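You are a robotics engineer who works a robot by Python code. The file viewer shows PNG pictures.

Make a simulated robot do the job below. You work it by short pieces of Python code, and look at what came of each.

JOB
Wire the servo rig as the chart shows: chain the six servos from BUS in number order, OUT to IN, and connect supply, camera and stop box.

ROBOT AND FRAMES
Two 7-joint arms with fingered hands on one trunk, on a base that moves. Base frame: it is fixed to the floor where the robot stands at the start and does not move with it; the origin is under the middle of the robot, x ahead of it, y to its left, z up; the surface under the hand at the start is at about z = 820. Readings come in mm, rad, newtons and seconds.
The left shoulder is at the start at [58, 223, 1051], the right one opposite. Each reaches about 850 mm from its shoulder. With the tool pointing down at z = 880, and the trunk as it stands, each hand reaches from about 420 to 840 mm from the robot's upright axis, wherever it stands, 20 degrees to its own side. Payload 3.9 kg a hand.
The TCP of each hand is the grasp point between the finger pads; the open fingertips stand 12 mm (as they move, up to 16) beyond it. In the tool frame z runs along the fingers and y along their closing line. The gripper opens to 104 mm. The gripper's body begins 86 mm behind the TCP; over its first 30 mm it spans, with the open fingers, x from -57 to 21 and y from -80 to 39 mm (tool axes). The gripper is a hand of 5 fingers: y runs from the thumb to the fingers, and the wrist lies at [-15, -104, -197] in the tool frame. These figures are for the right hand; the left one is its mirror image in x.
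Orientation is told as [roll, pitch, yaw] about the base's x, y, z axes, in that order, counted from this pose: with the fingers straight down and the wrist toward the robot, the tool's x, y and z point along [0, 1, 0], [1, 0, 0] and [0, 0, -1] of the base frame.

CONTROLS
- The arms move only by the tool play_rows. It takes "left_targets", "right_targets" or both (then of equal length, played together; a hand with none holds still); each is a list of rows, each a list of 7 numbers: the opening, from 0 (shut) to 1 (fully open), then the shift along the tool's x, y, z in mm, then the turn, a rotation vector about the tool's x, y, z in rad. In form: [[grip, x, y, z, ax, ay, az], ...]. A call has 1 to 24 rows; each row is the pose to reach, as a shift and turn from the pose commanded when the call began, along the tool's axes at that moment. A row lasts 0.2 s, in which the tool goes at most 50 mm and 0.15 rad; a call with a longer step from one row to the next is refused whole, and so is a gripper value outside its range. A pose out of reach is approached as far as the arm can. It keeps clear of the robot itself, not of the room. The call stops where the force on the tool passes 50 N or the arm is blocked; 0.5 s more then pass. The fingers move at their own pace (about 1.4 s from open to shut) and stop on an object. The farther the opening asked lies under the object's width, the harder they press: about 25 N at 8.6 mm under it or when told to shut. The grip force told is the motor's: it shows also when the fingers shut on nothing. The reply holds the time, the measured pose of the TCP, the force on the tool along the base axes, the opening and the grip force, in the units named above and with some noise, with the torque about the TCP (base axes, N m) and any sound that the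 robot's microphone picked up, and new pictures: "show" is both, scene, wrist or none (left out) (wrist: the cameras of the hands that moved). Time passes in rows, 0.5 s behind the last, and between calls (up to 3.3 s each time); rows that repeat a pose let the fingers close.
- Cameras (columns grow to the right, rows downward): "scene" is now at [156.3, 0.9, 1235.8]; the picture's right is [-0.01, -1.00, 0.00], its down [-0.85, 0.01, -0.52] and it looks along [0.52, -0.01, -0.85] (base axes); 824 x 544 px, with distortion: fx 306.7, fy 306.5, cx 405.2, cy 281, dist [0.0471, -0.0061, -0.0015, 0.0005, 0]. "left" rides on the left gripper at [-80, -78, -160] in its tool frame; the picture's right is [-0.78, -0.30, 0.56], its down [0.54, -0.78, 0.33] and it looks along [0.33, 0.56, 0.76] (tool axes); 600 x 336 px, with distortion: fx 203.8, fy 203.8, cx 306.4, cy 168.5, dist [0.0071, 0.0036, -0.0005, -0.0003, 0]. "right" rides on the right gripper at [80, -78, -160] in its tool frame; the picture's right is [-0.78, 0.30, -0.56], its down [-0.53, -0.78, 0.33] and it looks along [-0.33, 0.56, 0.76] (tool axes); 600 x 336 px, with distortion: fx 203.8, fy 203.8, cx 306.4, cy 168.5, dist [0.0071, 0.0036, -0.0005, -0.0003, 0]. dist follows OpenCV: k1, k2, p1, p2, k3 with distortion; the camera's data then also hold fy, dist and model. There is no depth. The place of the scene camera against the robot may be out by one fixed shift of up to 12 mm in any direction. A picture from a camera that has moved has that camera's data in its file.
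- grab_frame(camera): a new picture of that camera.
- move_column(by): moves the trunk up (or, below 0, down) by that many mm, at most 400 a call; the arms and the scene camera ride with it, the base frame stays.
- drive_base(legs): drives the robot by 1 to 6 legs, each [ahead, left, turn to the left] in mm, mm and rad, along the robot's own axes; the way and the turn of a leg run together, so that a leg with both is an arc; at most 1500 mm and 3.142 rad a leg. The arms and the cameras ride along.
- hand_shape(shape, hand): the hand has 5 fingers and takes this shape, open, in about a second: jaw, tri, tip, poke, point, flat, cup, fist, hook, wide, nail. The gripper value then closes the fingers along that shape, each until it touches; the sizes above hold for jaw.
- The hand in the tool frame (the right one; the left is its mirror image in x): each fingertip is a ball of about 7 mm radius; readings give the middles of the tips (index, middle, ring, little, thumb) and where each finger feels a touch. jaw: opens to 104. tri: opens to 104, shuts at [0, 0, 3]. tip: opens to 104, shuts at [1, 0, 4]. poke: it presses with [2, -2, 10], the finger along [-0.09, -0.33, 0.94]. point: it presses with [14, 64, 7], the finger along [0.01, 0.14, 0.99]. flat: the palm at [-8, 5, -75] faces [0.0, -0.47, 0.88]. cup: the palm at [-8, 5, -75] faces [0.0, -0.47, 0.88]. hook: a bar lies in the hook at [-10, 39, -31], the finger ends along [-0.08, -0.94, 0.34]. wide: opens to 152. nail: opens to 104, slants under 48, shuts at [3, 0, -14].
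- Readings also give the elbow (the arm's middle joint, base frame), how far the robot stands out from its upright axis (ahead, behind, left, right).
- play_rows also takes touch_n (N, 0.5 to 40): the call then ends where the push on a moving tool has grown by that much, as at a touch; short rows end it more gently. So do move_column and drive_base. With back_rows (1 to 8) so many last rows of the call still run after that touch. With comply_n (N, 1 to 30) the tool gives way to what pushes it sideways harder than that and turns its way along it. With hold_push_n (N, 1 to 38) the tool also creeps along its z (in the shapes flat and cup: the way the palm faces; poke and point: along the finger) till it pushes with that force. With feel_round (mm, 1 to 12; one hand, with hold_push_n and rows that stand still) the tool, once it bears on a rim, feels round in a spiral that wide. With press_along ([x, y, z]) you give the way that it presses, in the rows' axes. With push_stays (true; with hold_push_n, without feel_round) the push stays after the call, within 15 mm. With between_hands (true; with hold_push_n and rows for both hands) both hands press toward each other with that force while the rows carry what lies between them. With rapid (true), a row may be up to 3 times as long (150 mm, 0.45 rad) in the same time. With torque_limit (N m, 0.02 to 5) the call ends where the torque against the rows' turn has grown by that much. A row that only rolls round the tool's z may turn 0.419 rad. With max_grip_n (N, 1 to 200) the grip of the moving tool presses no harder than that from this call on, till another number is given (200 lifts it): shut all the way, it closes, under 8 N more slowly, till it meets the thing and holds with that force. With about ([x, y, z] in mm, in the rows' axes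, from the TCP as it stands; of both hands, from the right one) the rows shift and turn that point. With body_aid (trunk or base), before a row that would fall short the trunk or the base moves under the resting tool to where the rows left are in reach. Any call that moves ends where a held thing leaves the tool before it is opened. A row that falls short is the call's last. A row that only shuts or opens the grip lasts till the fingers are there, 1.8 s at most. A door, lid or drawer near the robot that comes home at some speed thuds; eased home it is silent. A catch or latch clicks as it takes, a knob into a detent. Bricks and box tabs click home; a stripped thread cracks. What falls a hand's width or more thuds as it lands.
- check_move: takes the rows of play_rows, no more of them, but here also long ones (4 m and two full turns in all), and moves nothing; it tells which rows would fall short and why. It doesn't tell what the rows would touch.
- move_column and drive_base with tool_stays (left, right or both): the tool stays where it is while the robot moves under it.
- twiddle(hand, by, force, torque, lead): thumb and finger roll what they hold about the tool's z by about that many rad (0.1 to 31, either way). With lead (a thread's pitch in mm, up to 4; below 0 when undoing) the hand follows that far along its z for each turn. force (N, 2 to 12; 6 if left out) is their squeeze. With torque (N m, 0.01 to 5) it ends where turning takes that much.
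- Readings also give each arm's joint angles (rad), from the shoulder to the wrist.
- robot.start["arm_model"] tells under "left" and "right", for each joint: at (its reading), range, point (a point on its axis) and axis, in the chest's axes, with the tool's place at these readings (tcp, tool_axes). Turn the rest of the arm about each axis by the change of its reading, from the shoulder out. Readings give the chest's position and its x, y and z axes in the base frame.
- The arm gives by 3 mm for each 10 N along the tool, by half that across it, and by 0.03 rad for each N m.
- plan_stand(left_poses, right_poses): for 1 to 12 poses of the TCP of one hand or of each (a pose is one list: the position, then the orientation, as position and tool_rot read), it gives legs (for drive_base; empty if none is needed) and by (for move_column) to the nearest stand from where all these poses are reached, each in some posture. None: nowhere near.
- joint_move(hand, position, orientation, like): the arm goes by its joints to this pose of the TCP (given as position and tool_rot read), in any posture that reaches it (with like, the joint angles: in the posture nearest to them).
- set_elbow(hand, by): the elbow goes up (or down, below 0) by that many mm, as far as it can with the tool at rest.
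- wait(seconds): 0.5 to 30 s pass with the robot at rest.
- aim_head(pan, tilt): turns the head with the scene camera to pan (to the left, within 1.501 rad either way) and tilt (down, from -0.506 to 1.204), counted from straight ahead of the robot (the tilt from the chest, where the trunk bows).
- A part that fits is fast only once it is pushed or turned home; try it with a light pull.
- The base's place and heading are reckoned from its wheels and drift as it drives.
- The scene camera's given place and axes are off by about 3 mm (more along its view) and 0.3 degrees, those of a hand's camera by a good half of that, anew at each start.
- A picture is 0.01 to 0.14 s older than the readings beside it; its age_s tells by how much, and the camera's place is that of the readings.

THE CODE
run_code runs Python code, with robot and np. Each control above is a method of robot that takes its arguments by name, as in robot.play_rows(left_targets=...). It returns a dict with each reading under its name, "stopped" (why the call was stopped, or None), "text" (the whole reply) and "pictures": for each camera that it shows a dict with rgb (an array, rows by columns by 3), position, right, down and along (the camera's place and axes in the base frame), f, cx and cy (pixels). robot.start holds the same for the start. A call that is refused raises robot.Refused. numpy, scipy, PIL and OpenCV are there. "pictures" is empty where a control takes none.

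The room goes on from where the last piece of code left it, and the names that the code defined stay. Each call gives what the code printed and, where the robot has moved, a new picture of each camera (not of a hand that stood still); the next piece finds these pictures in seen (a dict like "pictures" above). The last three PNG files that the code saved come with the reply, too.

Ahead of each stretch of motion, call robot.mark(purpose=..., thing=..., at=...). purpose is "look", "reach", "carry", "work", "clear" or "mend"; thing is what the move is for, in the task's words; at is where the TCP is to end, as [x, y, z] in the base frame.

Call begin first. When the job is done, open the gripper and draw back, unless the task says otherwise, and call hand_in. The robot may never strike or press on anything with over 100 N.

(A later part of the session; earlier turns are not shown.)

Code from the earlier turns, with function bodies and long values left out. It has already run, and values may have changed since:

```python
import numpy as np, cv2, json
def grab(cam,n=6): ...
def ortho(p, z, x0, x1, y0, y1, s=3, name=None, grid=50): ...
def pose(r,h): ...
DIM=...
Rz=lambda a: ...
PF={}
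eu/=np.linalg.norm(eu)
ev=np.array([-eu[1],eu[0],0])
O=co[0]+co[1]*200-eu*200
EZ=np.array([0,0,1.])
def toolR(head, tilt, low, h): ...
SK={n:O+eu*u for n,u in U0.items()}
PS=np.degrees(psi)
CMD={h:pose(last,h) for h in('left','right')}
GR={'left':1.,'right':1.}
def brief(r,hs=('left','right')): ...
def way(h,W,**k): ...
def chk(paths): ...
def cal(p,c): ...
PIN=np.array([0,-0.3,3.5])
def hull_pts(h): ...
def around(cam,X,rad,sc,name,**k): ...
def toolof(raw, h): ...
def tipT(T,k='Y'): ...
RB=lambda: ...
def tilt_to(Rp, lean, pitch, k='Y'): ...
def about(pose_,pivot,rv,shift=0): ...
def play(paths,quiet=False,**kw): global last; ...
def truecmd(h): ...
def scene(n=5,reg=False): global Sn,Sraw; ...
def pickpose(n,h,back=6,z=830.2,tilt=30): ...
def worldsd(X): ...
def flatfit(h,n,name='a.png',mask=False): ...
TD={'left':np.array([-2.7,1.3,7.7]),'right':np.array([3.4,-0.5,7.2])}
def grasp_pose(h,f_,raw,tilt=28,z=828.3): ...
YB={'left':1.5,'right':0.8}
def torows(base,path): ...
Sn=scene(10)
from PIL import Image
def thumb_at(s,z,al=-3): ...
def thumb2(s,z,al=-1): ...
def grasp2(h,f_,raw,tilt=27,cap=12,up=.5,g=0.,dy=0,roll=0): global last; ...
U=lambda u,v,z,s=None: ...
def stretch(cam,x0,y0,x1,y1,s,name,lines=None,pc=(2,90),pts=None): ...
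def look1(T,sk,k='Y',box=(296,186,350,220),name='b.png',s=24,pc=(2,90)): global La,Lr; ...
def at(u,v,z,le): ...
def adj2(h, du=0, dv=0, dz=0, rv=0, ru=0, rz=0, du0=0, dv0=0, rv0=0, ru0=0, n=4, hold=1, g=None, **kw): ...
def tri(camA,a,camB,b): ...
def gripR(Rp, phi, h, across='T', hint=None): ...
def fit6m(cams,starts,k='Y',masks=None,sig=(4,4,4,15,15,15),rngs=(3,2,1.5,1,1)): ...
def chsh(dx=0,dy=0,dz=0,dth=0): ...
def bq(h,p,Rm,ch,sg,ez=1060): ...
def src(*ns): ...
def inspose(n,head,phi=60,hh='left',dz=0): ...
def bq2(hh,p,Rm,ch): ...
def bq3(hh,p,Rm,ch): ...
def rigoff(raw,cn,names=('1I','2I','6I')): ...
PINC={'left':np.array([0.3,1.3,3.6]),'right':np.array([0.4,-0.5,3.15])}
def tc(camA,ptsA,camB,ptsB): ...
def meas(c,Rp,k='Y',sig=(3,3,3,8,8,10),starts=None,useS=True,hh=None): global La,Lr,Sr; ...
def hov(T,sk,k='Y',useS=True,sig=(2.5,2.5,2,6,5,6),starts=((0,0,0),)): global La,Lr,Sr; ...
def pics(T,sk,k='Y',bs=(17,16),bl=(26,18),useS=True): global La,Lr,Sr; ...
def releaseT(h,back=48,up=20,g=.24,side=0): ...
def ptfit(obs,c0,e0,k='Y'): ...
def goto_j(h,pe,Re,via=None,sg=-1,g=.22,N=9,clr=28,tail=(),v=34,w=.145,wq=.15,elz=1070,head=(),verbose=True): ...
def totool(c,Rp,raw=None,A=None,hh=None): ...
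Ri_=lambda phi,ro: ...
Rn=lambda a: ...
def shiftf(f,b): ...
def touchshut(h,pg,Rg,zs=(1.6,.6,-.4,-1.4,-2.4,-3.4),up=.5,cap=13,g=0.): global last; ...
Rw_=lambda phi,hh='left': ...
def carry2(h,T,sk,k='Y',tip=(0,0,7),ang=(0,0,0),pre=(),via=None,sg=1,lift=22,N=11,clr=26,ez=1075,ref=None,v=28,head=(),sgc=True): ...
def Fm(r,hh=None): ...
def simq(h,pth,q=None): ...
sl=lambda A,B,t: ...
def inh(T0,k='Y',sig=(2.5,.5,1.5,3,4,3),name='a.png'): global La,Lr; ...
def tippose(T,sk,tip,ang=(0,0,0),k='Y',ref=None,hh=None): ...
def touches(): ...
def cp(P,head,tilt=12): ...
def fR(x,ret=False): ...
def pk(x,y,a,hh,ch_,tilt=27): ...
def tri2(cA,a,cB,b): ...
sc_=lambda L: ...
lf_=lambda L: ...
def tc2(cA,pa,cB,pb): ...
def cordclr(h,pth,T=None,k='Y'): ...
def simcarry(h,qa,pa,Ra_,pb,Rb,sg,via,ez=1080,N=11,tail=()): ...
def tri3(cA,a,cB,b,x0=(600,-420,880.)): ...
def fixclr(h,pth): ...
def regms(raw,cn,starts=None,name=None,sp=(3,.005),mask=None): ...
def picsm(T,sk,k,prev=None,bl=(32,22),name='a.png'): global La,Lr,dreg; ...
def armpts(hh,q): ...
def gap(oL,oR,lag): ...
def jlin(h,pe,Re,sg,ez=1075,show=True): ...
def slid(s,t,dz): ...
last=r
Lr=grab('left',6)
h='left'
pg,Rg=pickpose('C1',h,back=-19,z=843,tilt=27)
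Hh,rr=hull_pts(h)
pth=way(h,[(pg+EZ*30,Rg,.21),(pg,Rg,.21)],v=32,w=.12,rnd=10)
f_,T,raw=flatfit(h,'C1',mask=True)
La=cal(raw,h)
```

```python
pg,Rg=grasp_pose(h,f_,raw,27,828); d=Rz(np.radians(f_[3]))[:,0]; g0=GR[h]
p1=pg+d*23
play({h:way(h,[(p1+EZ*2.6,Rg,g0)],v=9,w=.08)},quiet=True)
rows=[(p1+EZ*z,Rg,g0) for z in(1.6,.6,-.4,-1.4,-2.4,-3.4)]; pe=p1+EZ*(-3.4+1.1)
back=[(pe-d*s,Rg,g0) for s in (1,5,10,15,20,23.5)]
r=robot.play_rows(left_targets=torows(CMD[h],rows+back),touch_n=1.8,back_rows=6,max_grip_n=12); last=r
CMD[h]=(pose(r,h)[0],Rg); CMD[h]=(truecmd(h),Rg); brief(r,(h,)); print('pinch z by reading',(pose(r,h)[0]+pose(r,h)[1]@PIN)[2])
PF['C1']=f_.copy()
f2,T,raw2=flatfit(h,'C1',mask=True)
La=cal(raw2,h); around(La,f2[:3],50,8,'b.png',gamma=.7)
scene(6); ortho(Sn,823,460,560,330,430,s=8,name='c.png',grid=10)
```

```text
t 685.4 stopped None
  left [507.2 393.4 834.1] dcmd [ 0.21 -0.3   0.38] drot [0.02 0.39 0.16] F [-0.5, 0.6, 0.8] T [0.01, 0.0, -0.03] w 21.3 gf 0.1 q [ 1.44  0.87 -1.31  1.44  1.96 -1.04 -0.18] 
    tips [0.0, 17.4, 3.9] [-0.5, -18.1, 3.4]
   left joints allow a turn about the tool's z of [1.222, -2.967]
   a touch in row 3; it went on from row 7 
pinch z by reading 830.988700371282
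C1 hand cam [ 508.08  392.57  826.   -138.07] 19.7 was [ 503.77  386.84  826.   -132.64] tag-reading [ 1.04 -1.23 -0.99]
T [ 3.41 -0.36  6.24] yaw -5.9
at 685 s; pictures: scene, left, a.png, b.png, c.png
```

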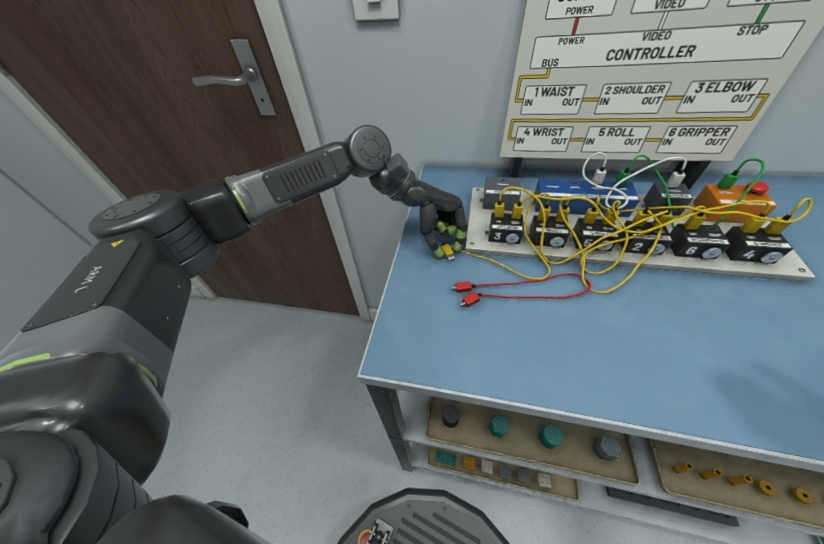

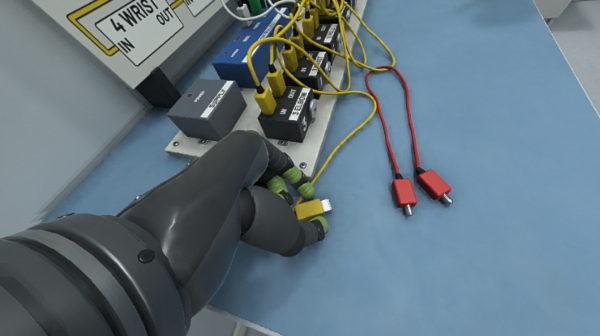

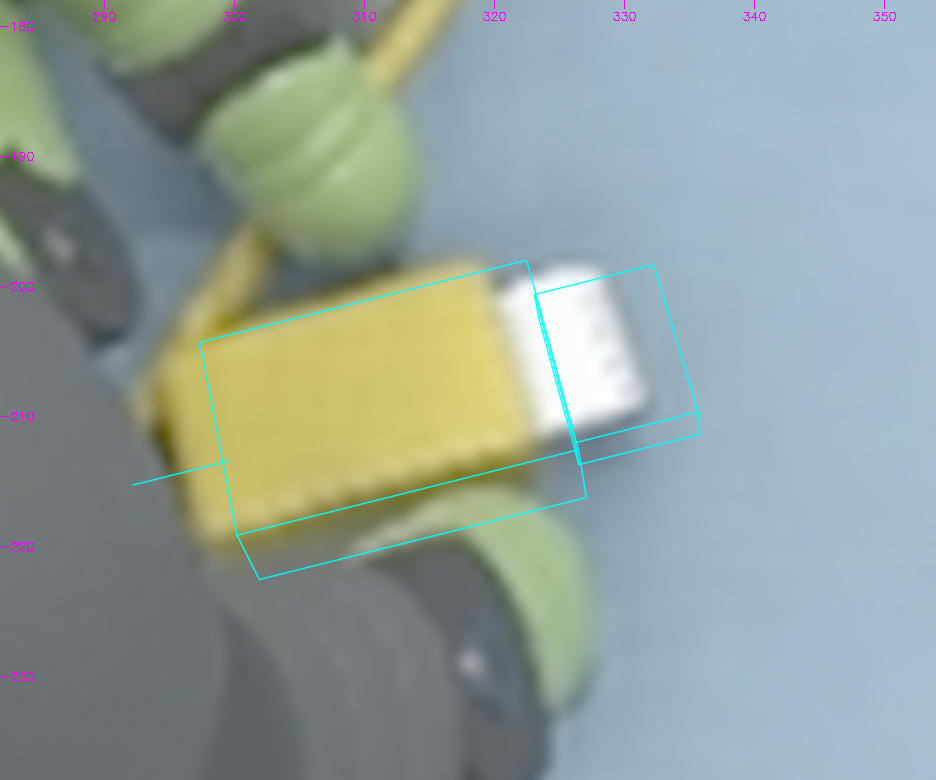

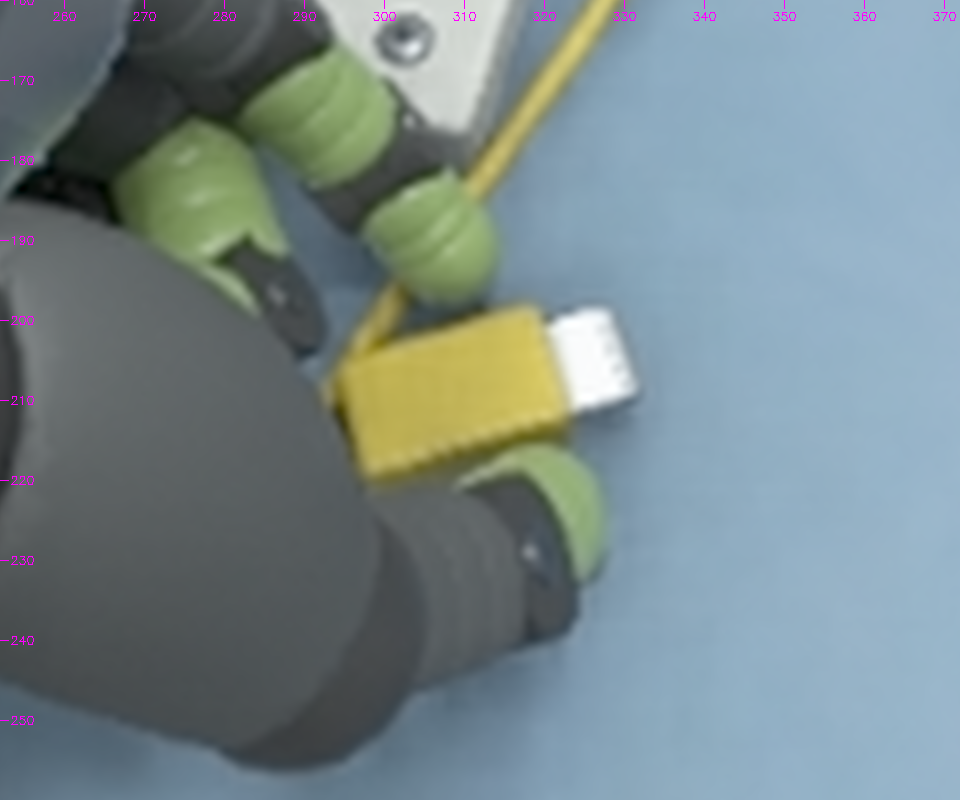

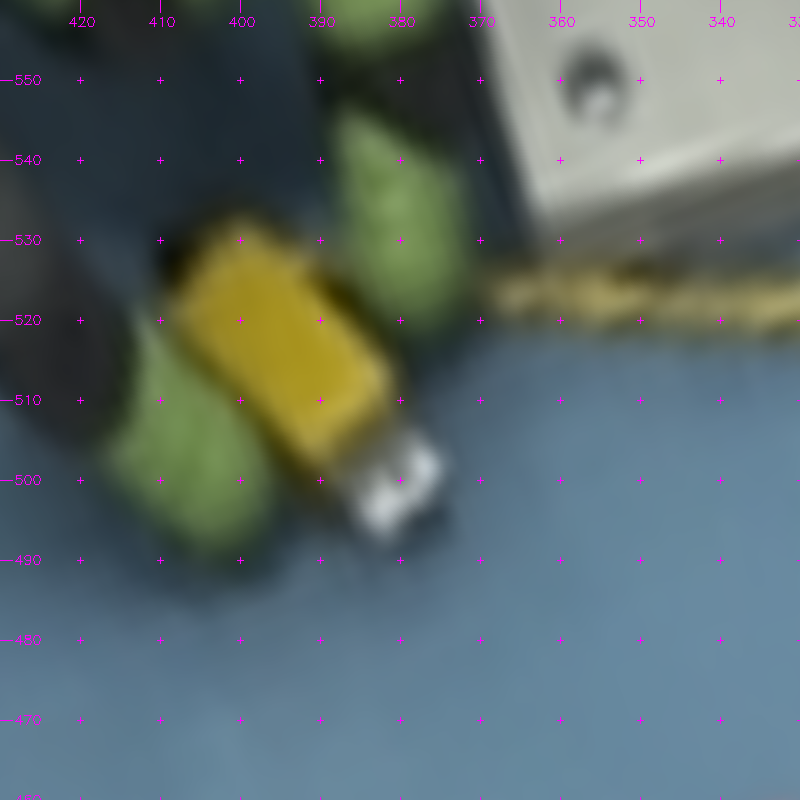

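```python
PF['C1']=np.array([511,395.3,826,-136.])
f2,T,raw2=flatfit(h,'C1',mask=True)
d=Rz(np.radians(f2[3]))[:,0]
pt,Rt=toolof(raw2,h); print('pinch rel',(pt+Rt@PINC[h]-f2[:3])@Rz(np.radians(f2[3])))
print(touches(last,h) if False else '')
piv=f2[:3]-d*19.5
for ang in(-20,-25,-30):
    p_,R_=about(CMD[h],piv,EZ*np.radians(ang),np.array([-3,5,0]))
    d2=Rz(np.radians(f2[3]+ang))[:,0]
    X=p_-d2*10+Hh@R_.T; Y=(X-O)@RB().T; print(ang,np.c_[Y[:,:2],X[:,2]][3:7].round(), (worldsd(X)-rr).round())
    simq(h,[(p_,R_,.2)])
```

```text
C1 hand cam [ 510.5   394.28  826.   -135.38] 8.9 was [ 511.   395.3  826.  -136. ] tag-reading [ 1.04 -1.23 -0.99]
T [5.98 0.29 4.92] yaw -3.2
pinch rel [4.39 1.27 3.76]

-20 [[ -95.    1.  836.]
 [ -91.  -13.  833.]
 [ -88.  -26.  842.]
 [-100.   21.  875.]] [154. 116.  76.   3.   0.   9.  38.  40.  73.  36.  68. 146.]
camdist min 95.0 err 0.0 q end [ 1.45  0.74 -1.27  1.19  2.09 -1.35 -0.59] clear [154. 116.  76.   3.   0.   9.  38.  40.  73.  36.  68. 146.]
-25 [[-90.   0. 836.]
 [-88. -14. 833.]
 [-86. -28. 842.]
 [-94.  20. 875.]] [154. 116.  76.   3.   0.   9.  38.  40.  72.  36.  68. 146.]
camdist min 89.0 err 0.0 q end [ 1.47  0.7  -1.27  1.12  2.1  -1.43 -0.68] clear [154. 116.  76.   3.   0.   9.  38.  40.  73.  36.  68. 146.]
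-30 [[-86.  -1. 836.]
 [-85. -16. 833.]
 [-84. -30. 842.]
 [-88.  19. 875.]] [154. 116.  76.   3.   0.   9.  38.  40.  70.  36.  68. 146.]
camdist min 81.0 err 0.001 q end [ 1.48  0.66 -1.27  1.04  2.11 -1.5  -0.77] clear [154. 116.  76.   3.   0.   9.  38.  40.  73.  36.  68. 146.]
at 685 s; pictures: a.png
```

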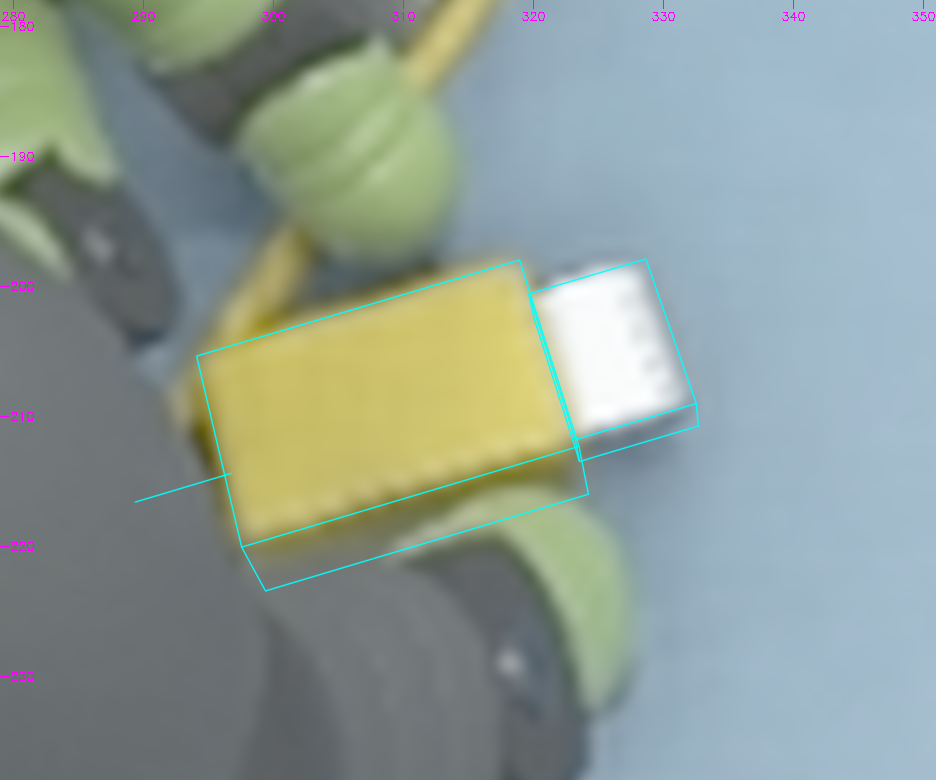

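```python
robot.mark(purpose='mend',thing='free plug of the yellow lead from servo 1 IN (turn it away from its cord)',at=[505.,405.,833.])
p0,R0_=CMD[h]; p0=p0-EZ*1.2
rows=[(p0,R0_,.2),(p0,R0_,.1)]
for t in np.linspace(0,1,5)[1:]:
    rows.append((*about((p0+EZ*.8*min(1,t*3),R0_),piv,EZ*np.radians(-26*t),np.array([-3,5,0])*t),.1))
pe,Re=rows[-1][:2]; pe=pe-EZ*.6; d2=Rz(np.radians(f2[3]-26))[:,0]
rows+=[(pe,Re,.1),(pe,Re,.205)]+[(pe-d2*s,Re,.205) for s in(4,8,9.5)]
play({h:rows},max_grip_n=8)
g=about((f2[:3],Rz(0)),piv,EZ*np.radians(-26),np.array([-3,5,0]))[0]
PF['C1']=np.r_[g[:2],826,f2[3]-26]
f3,T,raw3=flatfit(h,'C1',mask=True)
pt,Rt=toolof(raw3,h); print('pinch rel',(pt+Rt@PINC[h]-f3[:3])@Rz(np.radians(f3[3])))
La=cal(raw3,h); around(La,f3[:3],50,8,'b.png',gamma=.7)
scene(6); ortho(Sn,823,460,560,340,440,s=8,name='c.png',grid=10)
```

```text
t 689.1 stopped None
  left [509.2 411.  832.7] dcmd [ 0.7   0.2  -0.02] drot [-0.14  0.09 -0.03] F [1.0, -1.1, 0.2] T [-0.01, 0.01, 0.03] w 20.1 gf 0.1 q [ 1.47  0.67 -1.24  1.04  2.08 -1.47 -0.72] 
    tips [0.0, 17.4, 3.9] [-0.5, -18.1, 3.4]
   left joints allow a turn about the tool's z of [0.524, -3.142]
Traceback (most recent call last):
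  File "code13", line 7, in fitflat
    V=[View(c,*mk(v),mask=None if masks is None else masks[i]) for i,c in enumerate(cams)]
       ~~~~^^^^^^^^^^^^^^^^^^^^^^^^^^^^^^^^^^^^^^^^^^^^^^^^^^^
  File "code12", line 25, in __init__
    s.cam=cam; s.sig=sig; uv=np.vstack([q for l,q in plugpolys(cam,c,Rp,d) if l!=14])
                                                     ~~~~~~~~~^^^^^^^^^^^^
  File "code12", line 18, in plugpolys
    boot=hull(cone(-L/2,-L/2-d['bl'],3.6,2.4),13); cord=hull(cone(-L/2-d['bl'],-L/2-d['bl']-12,1.8,1.8),14)
              ~~~~^^^^^^^^^^^^^^^^^^^^^^^^^^^
  File "code12", line 10, in cone
    def cone(x0,x1,r0,r1): return np.r_[np.c_[np.full(10,x0),r0*np.cos(ang),r0*np.sin(ang)],np.c_[np.full(10,x1),r1*np.cos(ang),r1*np.sin(ang)]]
                                        ~~~~~^^^^^^^^^^^^^^^^^^^^^^^^^^^^^^^^^^^^^^^^^^^^^^
ValueError: all the input array dimensions except for the concatenation axis must match exactly, but along dimension 0, the array at index 0 has size 10 and the array at index 1 has size 1
at 689 s; pictures: scene, left
```

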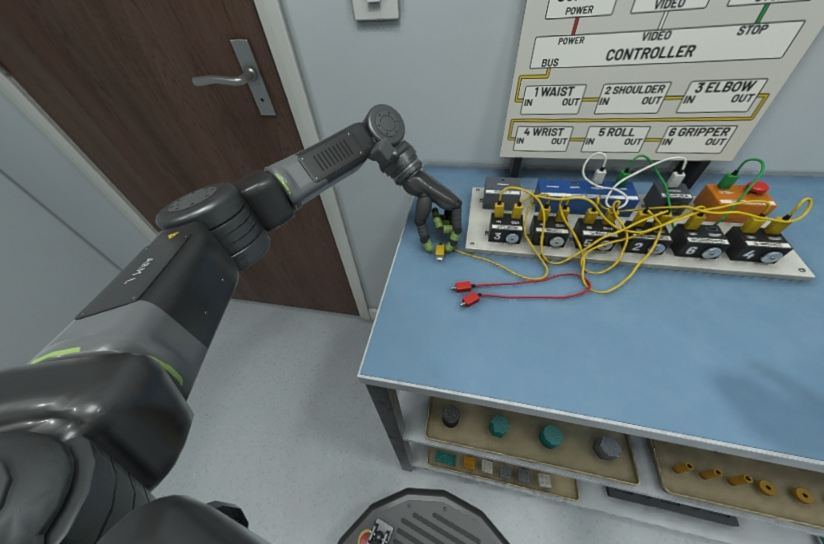

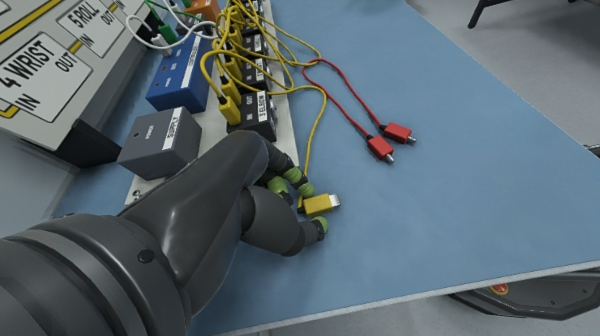

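```python
ang=np.linspace(0,2*np.pi,10,endpoint=False)
f3,T,raw3=flatfit(h,'C1',mask=True)
pt,Rt=toolof(raw3,h); print('pinch rel',(pt+Rt@PINC[h]-f3[:3])@Rz(np.radians(f3[3])))
La=cal(raw3,h); around(La,f3[:3],50,8,'b.png',gamma=.7)
scene(6); ortho(Sn,823,460,560,350,450,s=8,name='c.png',grid=10)
```

```text
C1 hand cam [ 502.84  405.46  826.   -162.82] 11.8 was [ 502.9   406.75  826.   -161.38] tag-reading [-1.41 -0.89 -0.3 ]
T [-2.7   2.47  8.58] yaw -4.5
pinch rel [-4.84 -1.56  3.07]
at 689 s; pictures: a.png, b.png, c.png
```

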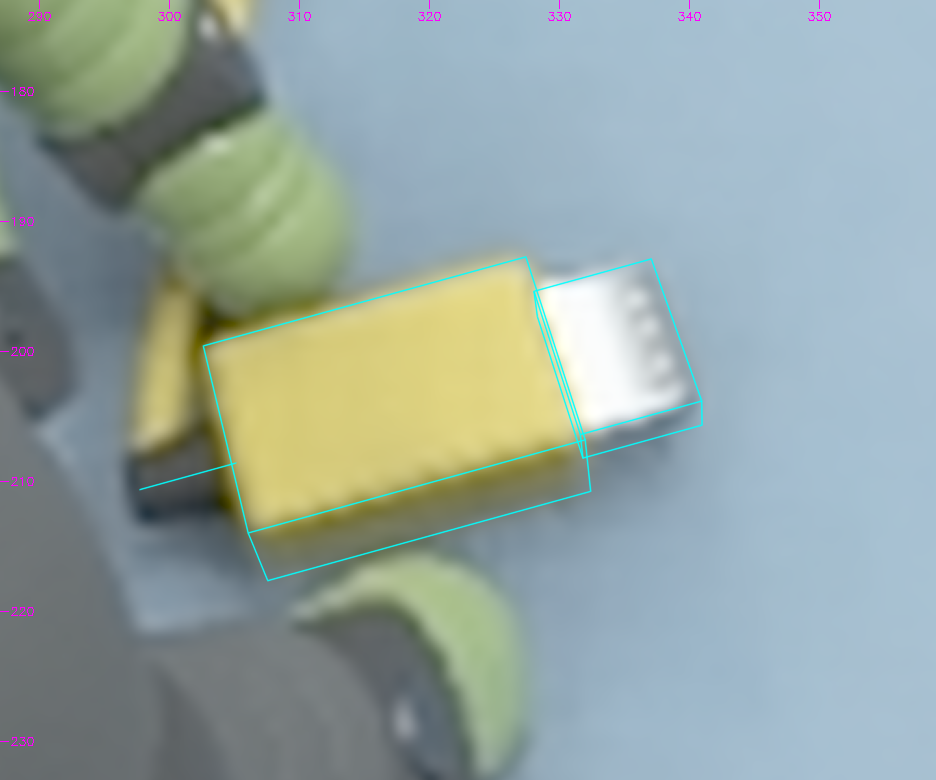

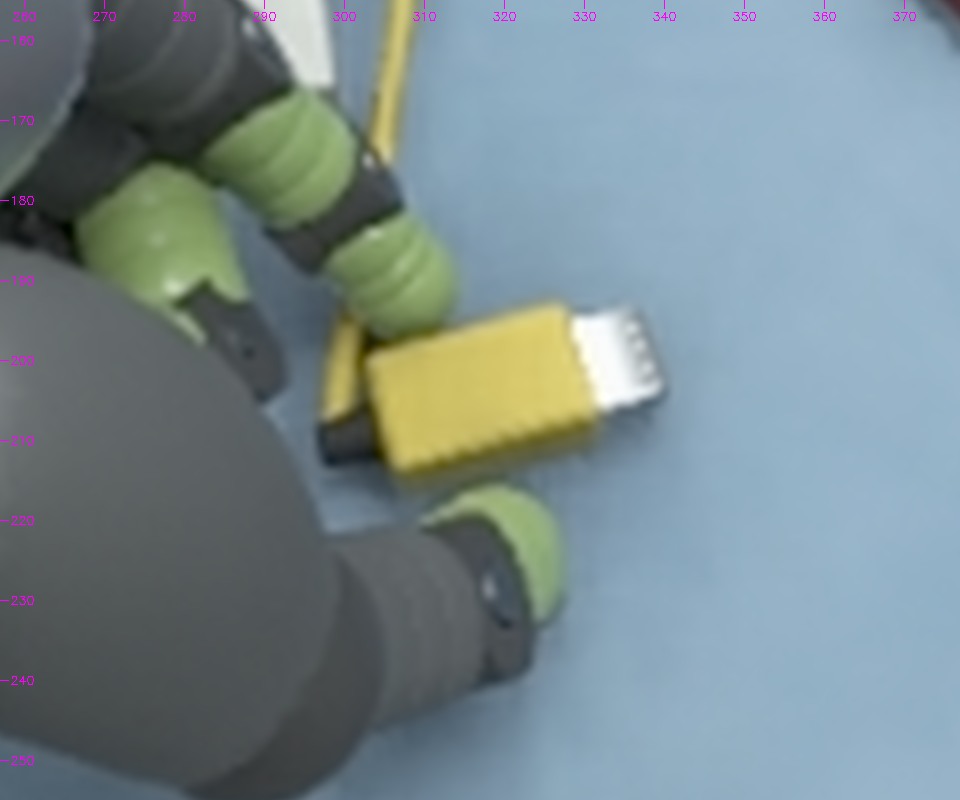

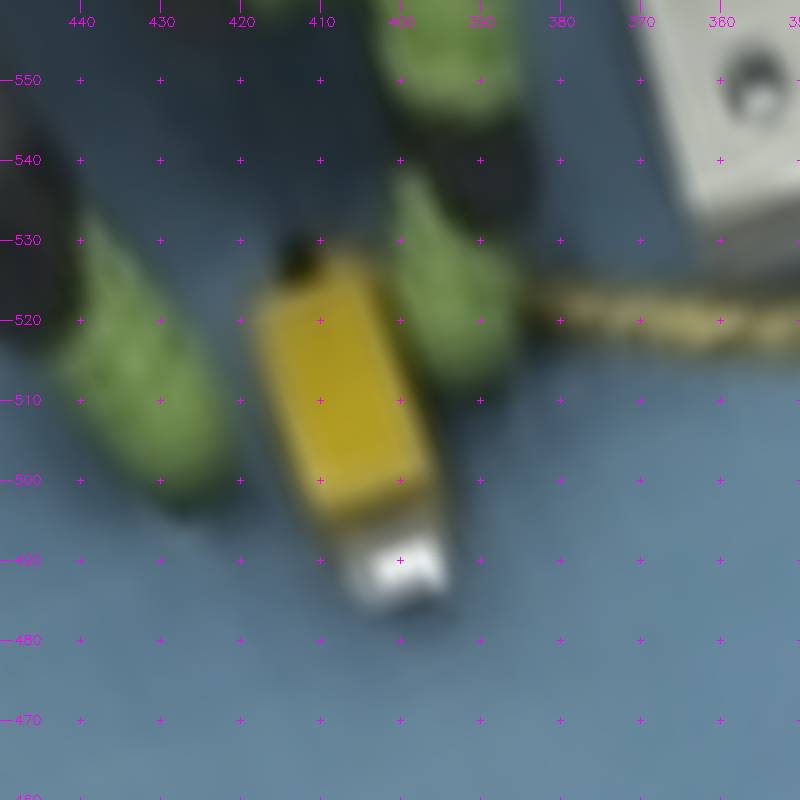

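```python
pg,Rg=grasp_pose(h,f3,raw3,27,828)
d=Rz(np.radians(f3[3]))[:,0]; pg=pg+d*.7
print(pg-CMD[h][0])
robot.mark(purpose='reach',thing='free plug of the yellow lead from servo 1 IN',at=[float(x) for x in pg])
touchshut(h,pg,Rg,zs=(.8,-.2,-1.2,-2.2,-3.2),cap=12)
T=inh((np.array([-3,1.2,8.]),Rw_(63)),'Y')
print(touches(last,h))
```

```text
[-0.36 -1.87 -1.59]
t 692.1 stopped None
  left [508.4 407.6 833.6] dcmd [ 1.12 -1.21  0.77] drot [-0.39  0.09  0.21] F [-0.2, 0.4, 0.2] T [-0.02, 0.0, -0.01] w 12.2 gf 12.0 q [ 1.48  0.62 -1.24  0.99  2.08 -1.53 -0.78] 
    tips [-2.1, 10.6, 3.5] [0.7, -14.1, 1.9]
   left_touch [[-1.4, 7.1, 4.2], None, None, None, [-0.7, -8.6, 2.2]]
   left joints allow a turn about the tool's z of [0.524, -3.142]
   a touch in row 4; it went on from row 6 
pinch z by reading 830.4833943544479
in hand: shift [-1.67 -0.25 -1.15] turn(roll,pitch,yaw) [-0.46  4.77 -4.26] score 55.6 62
[-0.77  0.58  8.62] [-0.85 -0.07  0.52] [-0.06  1.    0.04] phi 58.2
centre z 826.6 rel pinch (axis,W,T) [-3.6   0.44  3.7 ]
Traceback (most recent call last):
  File "code416", line 7, in <module>
    print(touches(last,h))
          ~~~~~~~^^^^^^^^
TypeError: touches() takes 0 positional arguments but 2 were given
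at 692 s; pictures: scene, left, a.png
```

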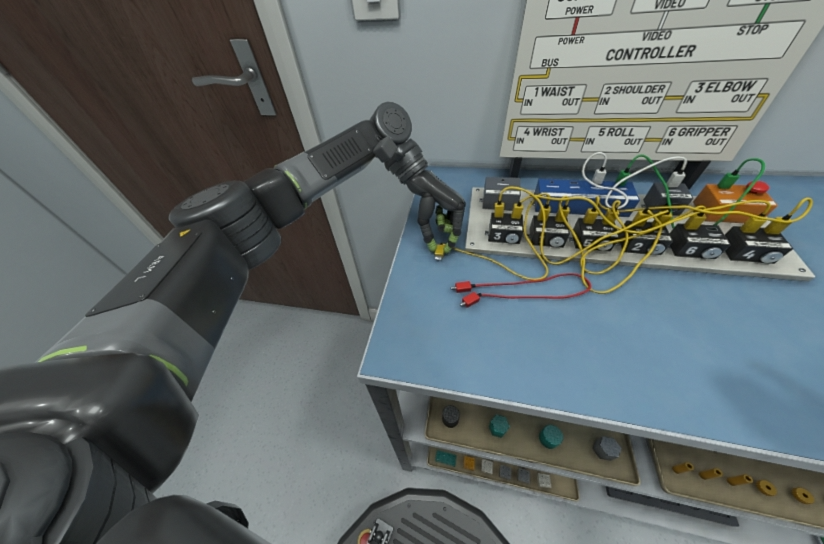

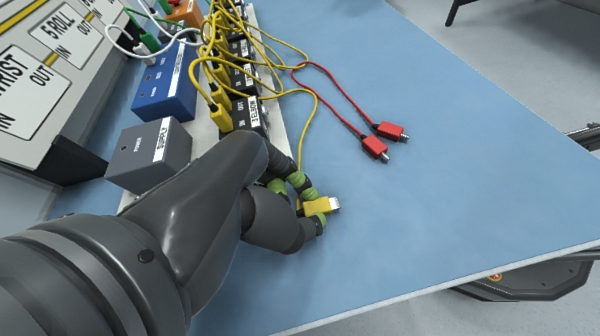

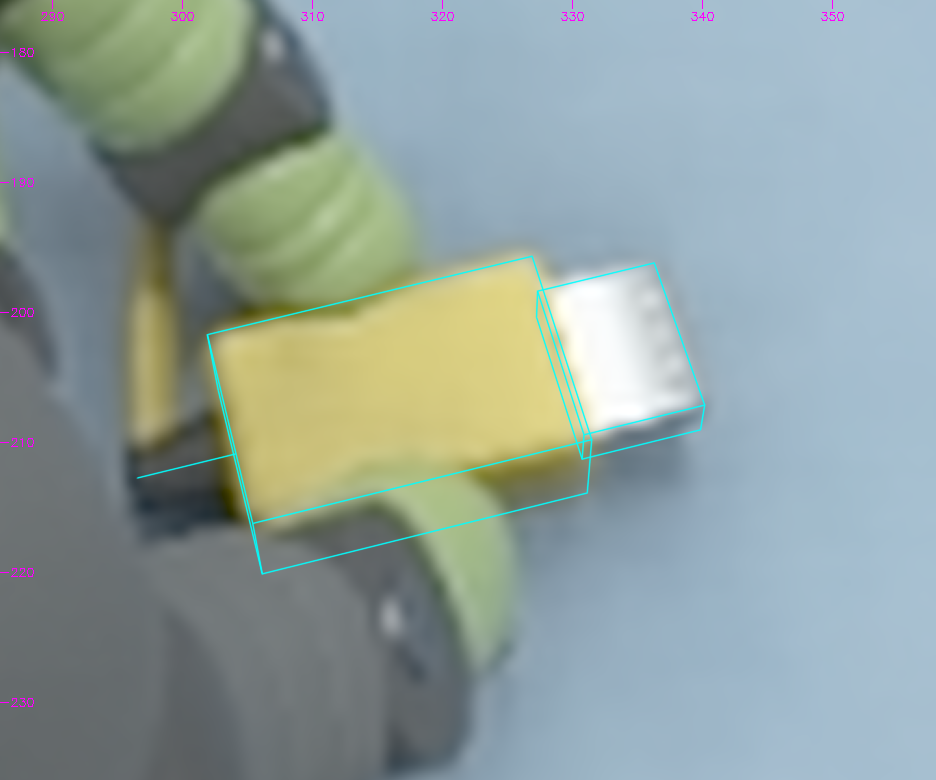

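```python
sk=SK['BUS']; print(RB()@(sk-O),sk,RB()@(SK['1I']-O),RB()@(pose(last,h)[0]-O))
uvz=lambda u,v,z: np.r_[(O+eu*u+ev*v)[:2],z]
pth=carry2(h,T,sk,'Y',tip=(-3,-4,34),ang=(0,0,0),pre=[(-6,-45,88)],via=[uvz(-35,-75,915),uvz(45,-45,985),uvz(110,30,998)],sg=-1,sgc=False,N=13,lift=26)
o=simq(h,pth); print(o[::3].round(2))
```

```text
[139.76 110.26   6.94] [735.47 213.35 873.19] [75.97 -0.79  0.88] [-103.12  -63.81  -32.65]
cost 3.5
[ 1.51  0.63 -1.23  1.    2.08 -1.57 -0.75] [507. 409. 859.] 80 1009 nose head -162 elev   -1 | z head -163 tilt   26 | y head  -72 elev   0
[ 1.59  0.62 -1.28  1.11  2.   -1.44 -0.1 ] [517. 366. 893.] 106 1028 nose head -136 elev    6 | z head -156 tilt   36 | y head  -47 elev -13
[ 1.67  0.59 -1.3   1.21  1.91 -1.36  0.21] [526. 327. 927.] 106 1050 nose head -125 elev    3 | z head -150 tilt   35 | y head  -36 elev -15
[ 1.74  0.54 -1.31  1.28  1.77 -1.23  0.31] [551. 287. 963.] 106 1071 nose head -123 elev   -4 | z head -137 tilt   24 | y head  -33 elev  -6
[ 1.79  0.48 -1.33  1.31  1.56 -1.06  0.26] [590. 254. 987.] 106 1084 nose head -124 elev  -17 | z head  -95 tilt   12 | y head  -36 elev   6
[ 1.8   0.41 -1.38  1.33  1.31 -0.89  0.13] [632. 232. 996.] 106 1087 nose head -124 elev  -36 | z head  -15 tilt   18 | y head  -47 elev  16
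[ 1.79  0.36 -1.45  1.34  1.04 -0.76 -0.05] [663. 218. 994.] 106 1084 nose head -125 elev  -59 | z head    6 tilt   37 | y head  -63 elev  15
[ 1.78  0.32 -1.53  1.34  0.79 -0.67 -0.25] [684. 206. 988.] 106 1077 nose head -117 elev  -84 | z head   10 tilt   58 | y head  -76 elev   4
min clear [56. 97. 71. 16. 13. 22. 51. 30. 61. 44. 78. 76.]
tip [[-245, -201, -36], [-224, -201, -9], [-194, -202, 12], [-148, -200, 46], [-105, -185, 77], [-69, -158, 95], [-45, -129, 100], [-29, -102, 99], [-19, -80, 96], [-12, -62, 91], [-7, -48, 88], [-6, -39, 80], [-5, -26, 63], [-4, -12, 45], [-3, -4, 34]]
29 rows: every row is in reach
camdist min 79.0 err 0.001 q end [ 1.72  0.25 -1.62  1.13  0.81 -0.48 -0.29] clear [56. 97. 71. 16. 13. 22. 51. 30. 61. 44. 78. 76.]
[[  1.5    0.62  -1.24   0.99   2.08  -1.55  -0.77  79.36   0.  ]
 [  1.56   0.63  -1.27   1.07   2.04  -1.47  -0.32 101.33   0.  ]
 [  1.68   0.59  -1.33   1.21   1.93  -1.35   0.2  106.26   0.  ]
 [  1.78   0.52  -1.34   1.29   1.72  -1.16   0.3  106.26   0.  ]
 [  1.81   0.45  -1.38   1.32   1.45  -0.96   0.21 106.26   0.  ]
 [  1.82   0.39  -1.45   1.33   1.21  -0.81   0.07 106.25   0.  ]
 [  1.82   0.35  -1.53   1.34   0.97  -0.7   -0.09 106.24   0.  ]
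 [  1.82   0.32  -1.59   1.34   0.81  -0.64  -0.2  106.24   0.  ]
 [  1.77   0.3   -1.61   1.25   0.79  -0.57  -0.23 106.24   0.  ]
 [  1.73   0.26  -1.62   1.15   0.8   -0.49  -0.28 106.23   0.  ]]
at 692 s; pictures: scene
```

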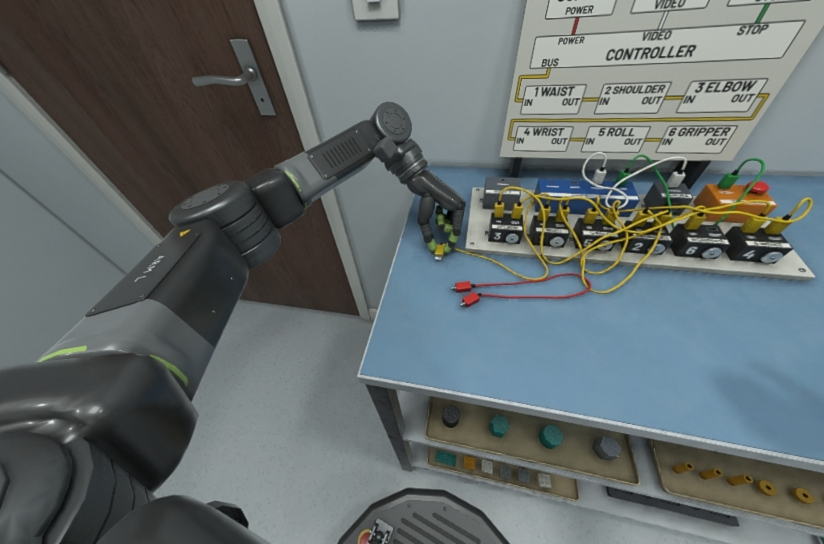

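```python
robot.mark(purpose='carry',thing='yellow lead from servo 1 IN to BUS',at=[float(x) for x in pth[-1][0]])
play({h:pth[:23]})
scene(5); around(Sn,sk-ev*50,75,6,'b.png',gamma=.8)
T=inh(T,'Y')
```

```text
t 697.2 stopped None
  left [688.8 206.4 982.3] dcmd [-0.65 -1.06  1.79] drot [ 0.14 -0.18  0.04] F [0.7, 0.0, -0.1] T [-0.02, -0.01, -0.02] w 11.8 gf 11.8 q [ 1.86  0.31 -1.68  1.33  0.8  -0.59 -0.14] 
    tips [-0.9, 11.2, 4.7] [-0.7, -13.3, 3.0]
   left_touch [[-0.9, 6.9, 3.9], None, None, None, [0.5, -9.2, 4.8]]
   left joints allow a turn about the tool's z of [1.396, -2.618]
in hand: shift [-0.1  -0.86  0.15] turn(roll,pitch,yaw) [-1.74 -6.53  3.04] score 39.1 46
[-1.    0.01  7.91] [-0.9  -0.02  0.43] [0.   1.   0.04] phi 64.7
centre z 976.8 rel pinch (axis,W,T) [-3.04  1.1   3.39]
at 702 s; pictures: scene, left, b.png, a.png
```

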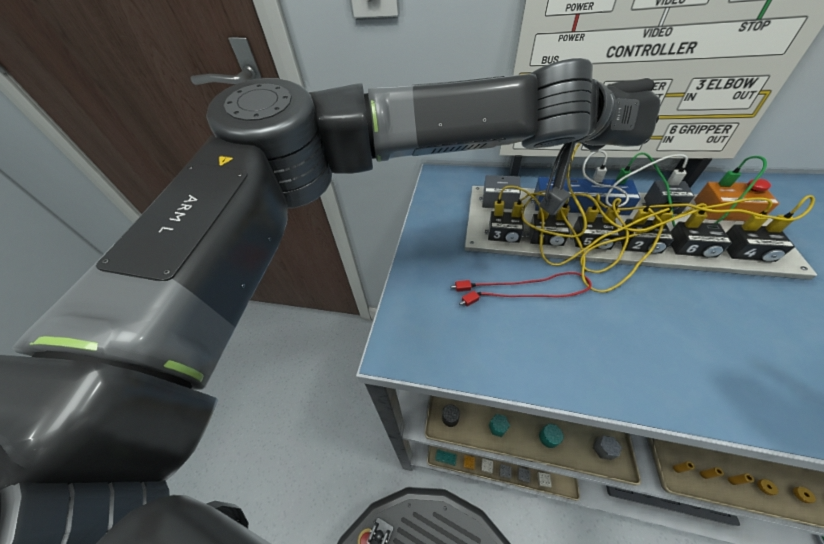

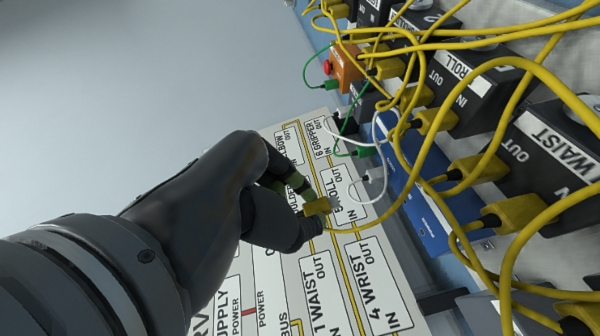

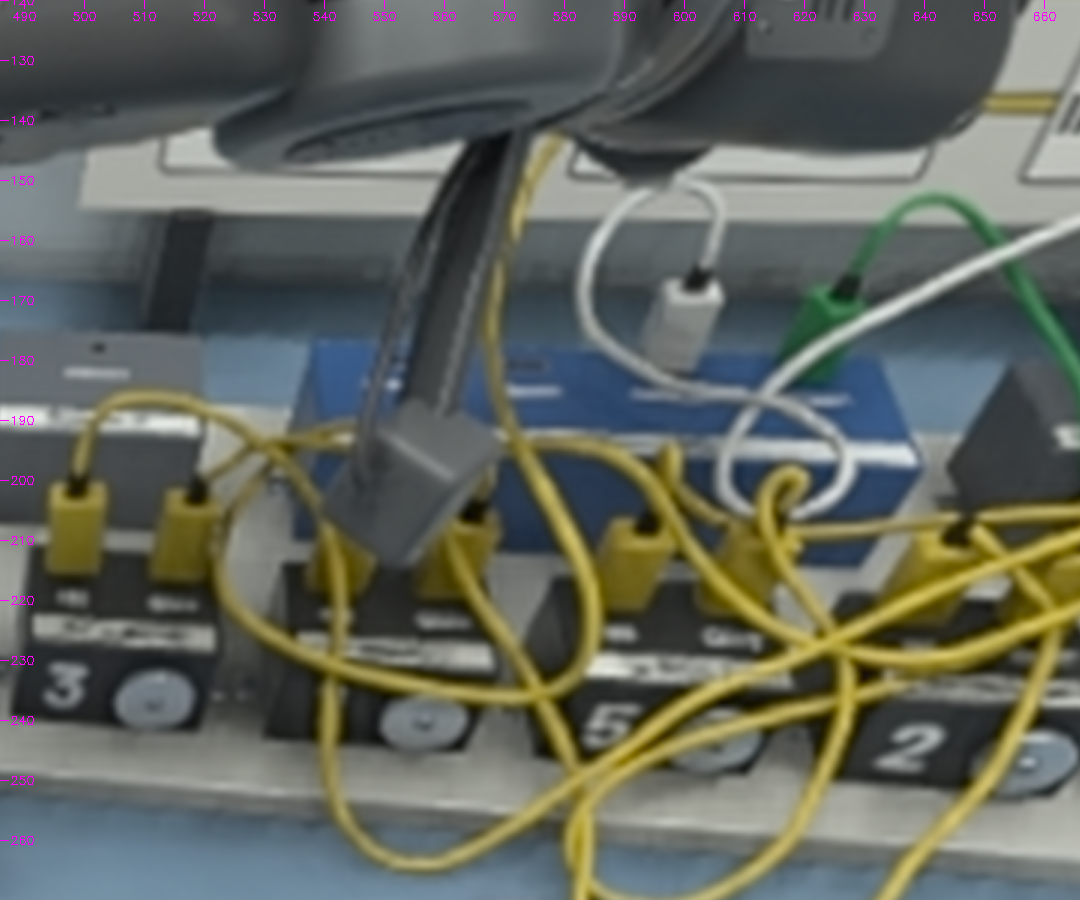

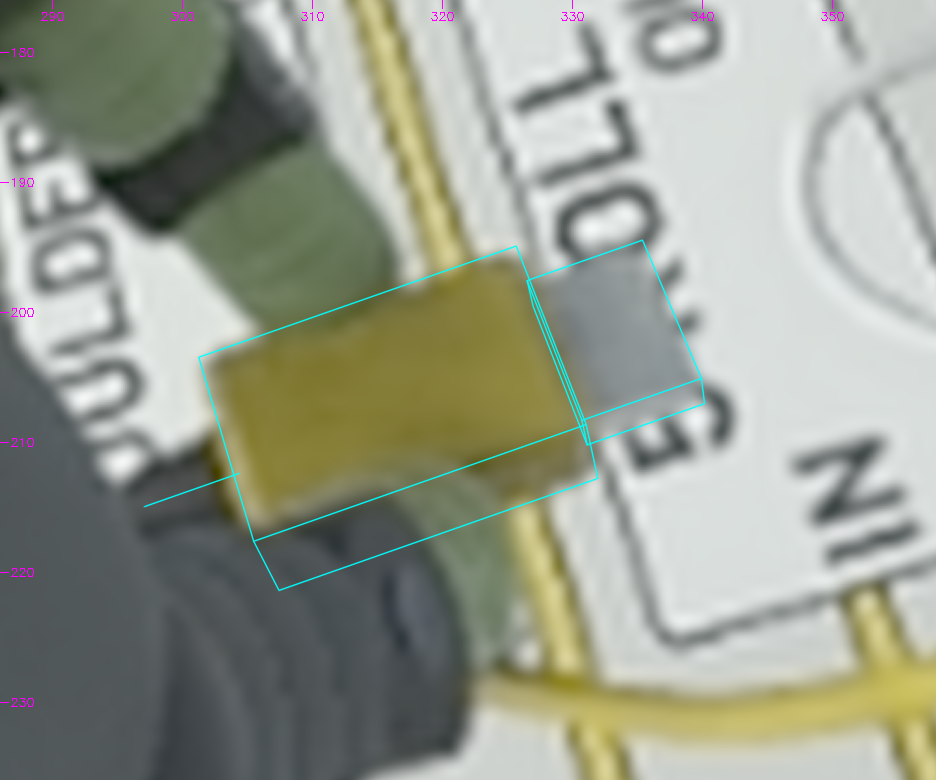

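```python
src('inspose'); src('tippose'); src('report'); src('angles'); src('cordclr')
Tt=(T[0]-[0,YB[h],0],T[1]); Rp=tilt_to(toolR(PS,60,'index',h)@T[1],0,0); Rh=Rp@T[1].T
at=lambda x:sk+np.array(x,float)@RB()-Rh@tipT(Tt,'Y')
CMD[h]=(truecmd(h),CMD[h][1])
pth=way(h,[(at((-6,-14,50)),Rh),(at((-3,-4,27)),Rh)],v=13,w=.1,rnd=6)
o=simq(h,pth); p_,R_,_=pth[-1]; X=p_+Hh@R_.T; print(np.c_[((X-O)@RB().T)[:,:2],X[:,2]].round())
```

```text
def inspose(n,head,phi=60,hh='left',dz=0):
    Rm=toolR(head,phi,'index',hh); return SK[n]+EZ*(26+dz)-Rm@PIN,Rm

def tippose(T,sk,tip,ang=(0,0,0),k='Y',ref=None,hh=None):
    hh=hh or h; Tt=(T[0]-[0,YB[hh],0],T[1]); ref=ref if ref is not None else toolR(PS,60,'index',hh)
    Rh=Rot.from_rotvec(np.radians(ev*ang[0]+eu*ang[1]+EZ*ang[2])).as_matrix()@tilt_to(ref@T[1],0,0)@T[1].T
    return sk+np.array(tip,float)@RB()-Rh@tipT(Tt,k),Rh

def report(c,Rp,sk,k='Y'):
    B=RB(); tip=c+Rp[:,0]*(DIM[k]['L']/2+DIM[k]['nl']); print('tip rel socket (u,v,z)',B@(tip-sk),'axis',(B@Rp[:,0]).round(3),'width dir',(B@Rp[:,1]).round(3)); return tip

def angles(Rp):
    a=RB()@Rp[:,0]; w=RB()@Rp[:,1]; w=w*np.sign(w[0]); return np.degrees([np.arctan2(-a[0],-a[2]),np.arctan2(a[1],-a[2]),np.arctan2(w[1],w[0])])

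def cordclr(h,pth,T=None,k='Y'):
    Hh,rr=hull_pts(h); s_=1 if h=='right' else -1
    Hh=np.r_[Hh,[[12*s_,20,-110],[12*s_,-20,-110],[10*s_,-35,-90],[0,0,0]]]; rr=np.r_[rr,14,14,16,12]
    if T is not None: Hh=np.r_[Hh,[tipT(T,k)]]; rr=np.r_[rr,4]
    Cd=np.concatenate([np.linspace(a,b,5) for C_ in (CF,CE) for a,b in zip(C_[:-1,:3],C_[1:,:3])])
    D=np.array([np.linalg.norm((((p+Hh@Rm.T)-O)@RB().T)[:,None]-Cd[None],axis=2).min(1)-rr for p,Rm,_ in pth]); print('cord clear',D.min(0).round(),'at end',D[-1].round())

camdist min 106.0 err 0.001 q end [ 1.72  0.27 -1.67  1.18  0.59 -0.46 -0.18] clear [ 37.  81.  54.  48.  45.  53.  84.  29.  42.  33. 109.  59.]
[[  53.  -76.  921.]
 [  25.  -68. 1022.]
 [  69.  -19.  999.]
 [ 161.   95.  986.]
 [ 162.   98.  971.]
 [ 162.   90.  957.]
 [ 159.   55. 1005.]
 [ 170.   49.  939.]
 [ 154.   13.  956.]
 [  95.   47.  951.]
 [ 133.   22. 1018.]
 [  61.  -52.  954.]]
at 705 s; pictures: scene
```

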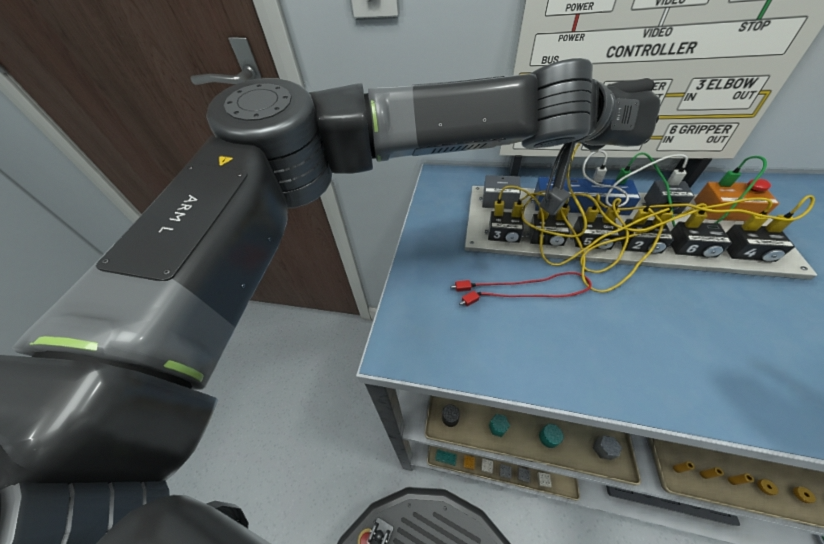

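```python
play({h:pth},touch_n=3.5)
T=inh(T,'Y',name='b.png')
c,Rp=picsm(T,sk,'Y')
Image.fromarray(cv2.resize(La['rgb'],None,fx=2.2,fy=2.2,interpolation=cv2.INTER_CUBIC)).save('c.png')
```

```text
t 712.2 stopped None
  left [726.3 213.5 925.9] dcmd [ 1.78  0.72 -0.35] drot [0.13 0.45 0.17] F [0.0, 0.6, -1.3] T [0.02, 0.0, -0.01] w 11.8 gf 12.3 q [ 1.73  0.26 -1.69  1.18  0.61 -0.46 -0.17] 
    tips [-0.9, 11.2, 4.7] [-0.7, -13.3, 3.0]
   left_touch [[-1.0, 6.9, 4.2], None, None, None, [-0.6, -9.1, 3.2]]
   left joints allow a turn about the tool's z of [0.175, -2.094]
in hand: shift [-0.14 -0.22  0.35] turn(roll,pitch,yaw) [-2.2  -3.95 -1.11] score 31.5 32
[-1.16 -0.27  7.2 ] [-0.93 -0.03  0.36] [-0.    1.    0.09] phi 68.7
centre z 923.1 rel pinch (axis,W,T) [-2.72  1.24  2.94]
[(231, [-0.4, -0.9, 0.6]), (231, [-0.4, -0.9, 0.6]), (230, [-0.4, -0.9, 0.6]), (230, [-0.4, -0.9, 0.6]), (230, [-0.4, -0.9, 0.6])]
turn mrad [-2.11  2.29  2.07]
tip rel socket (u,v,z) [-0.96 -6.07 28.2 ] axis [-0.02 -0.08 -1.  ] width dir [ 1.    0.04 -0.03]
angles [ 1.32 -4.4   2.45]
at 716 s; pictures: scene, left, b.png, a.png, c.png
```

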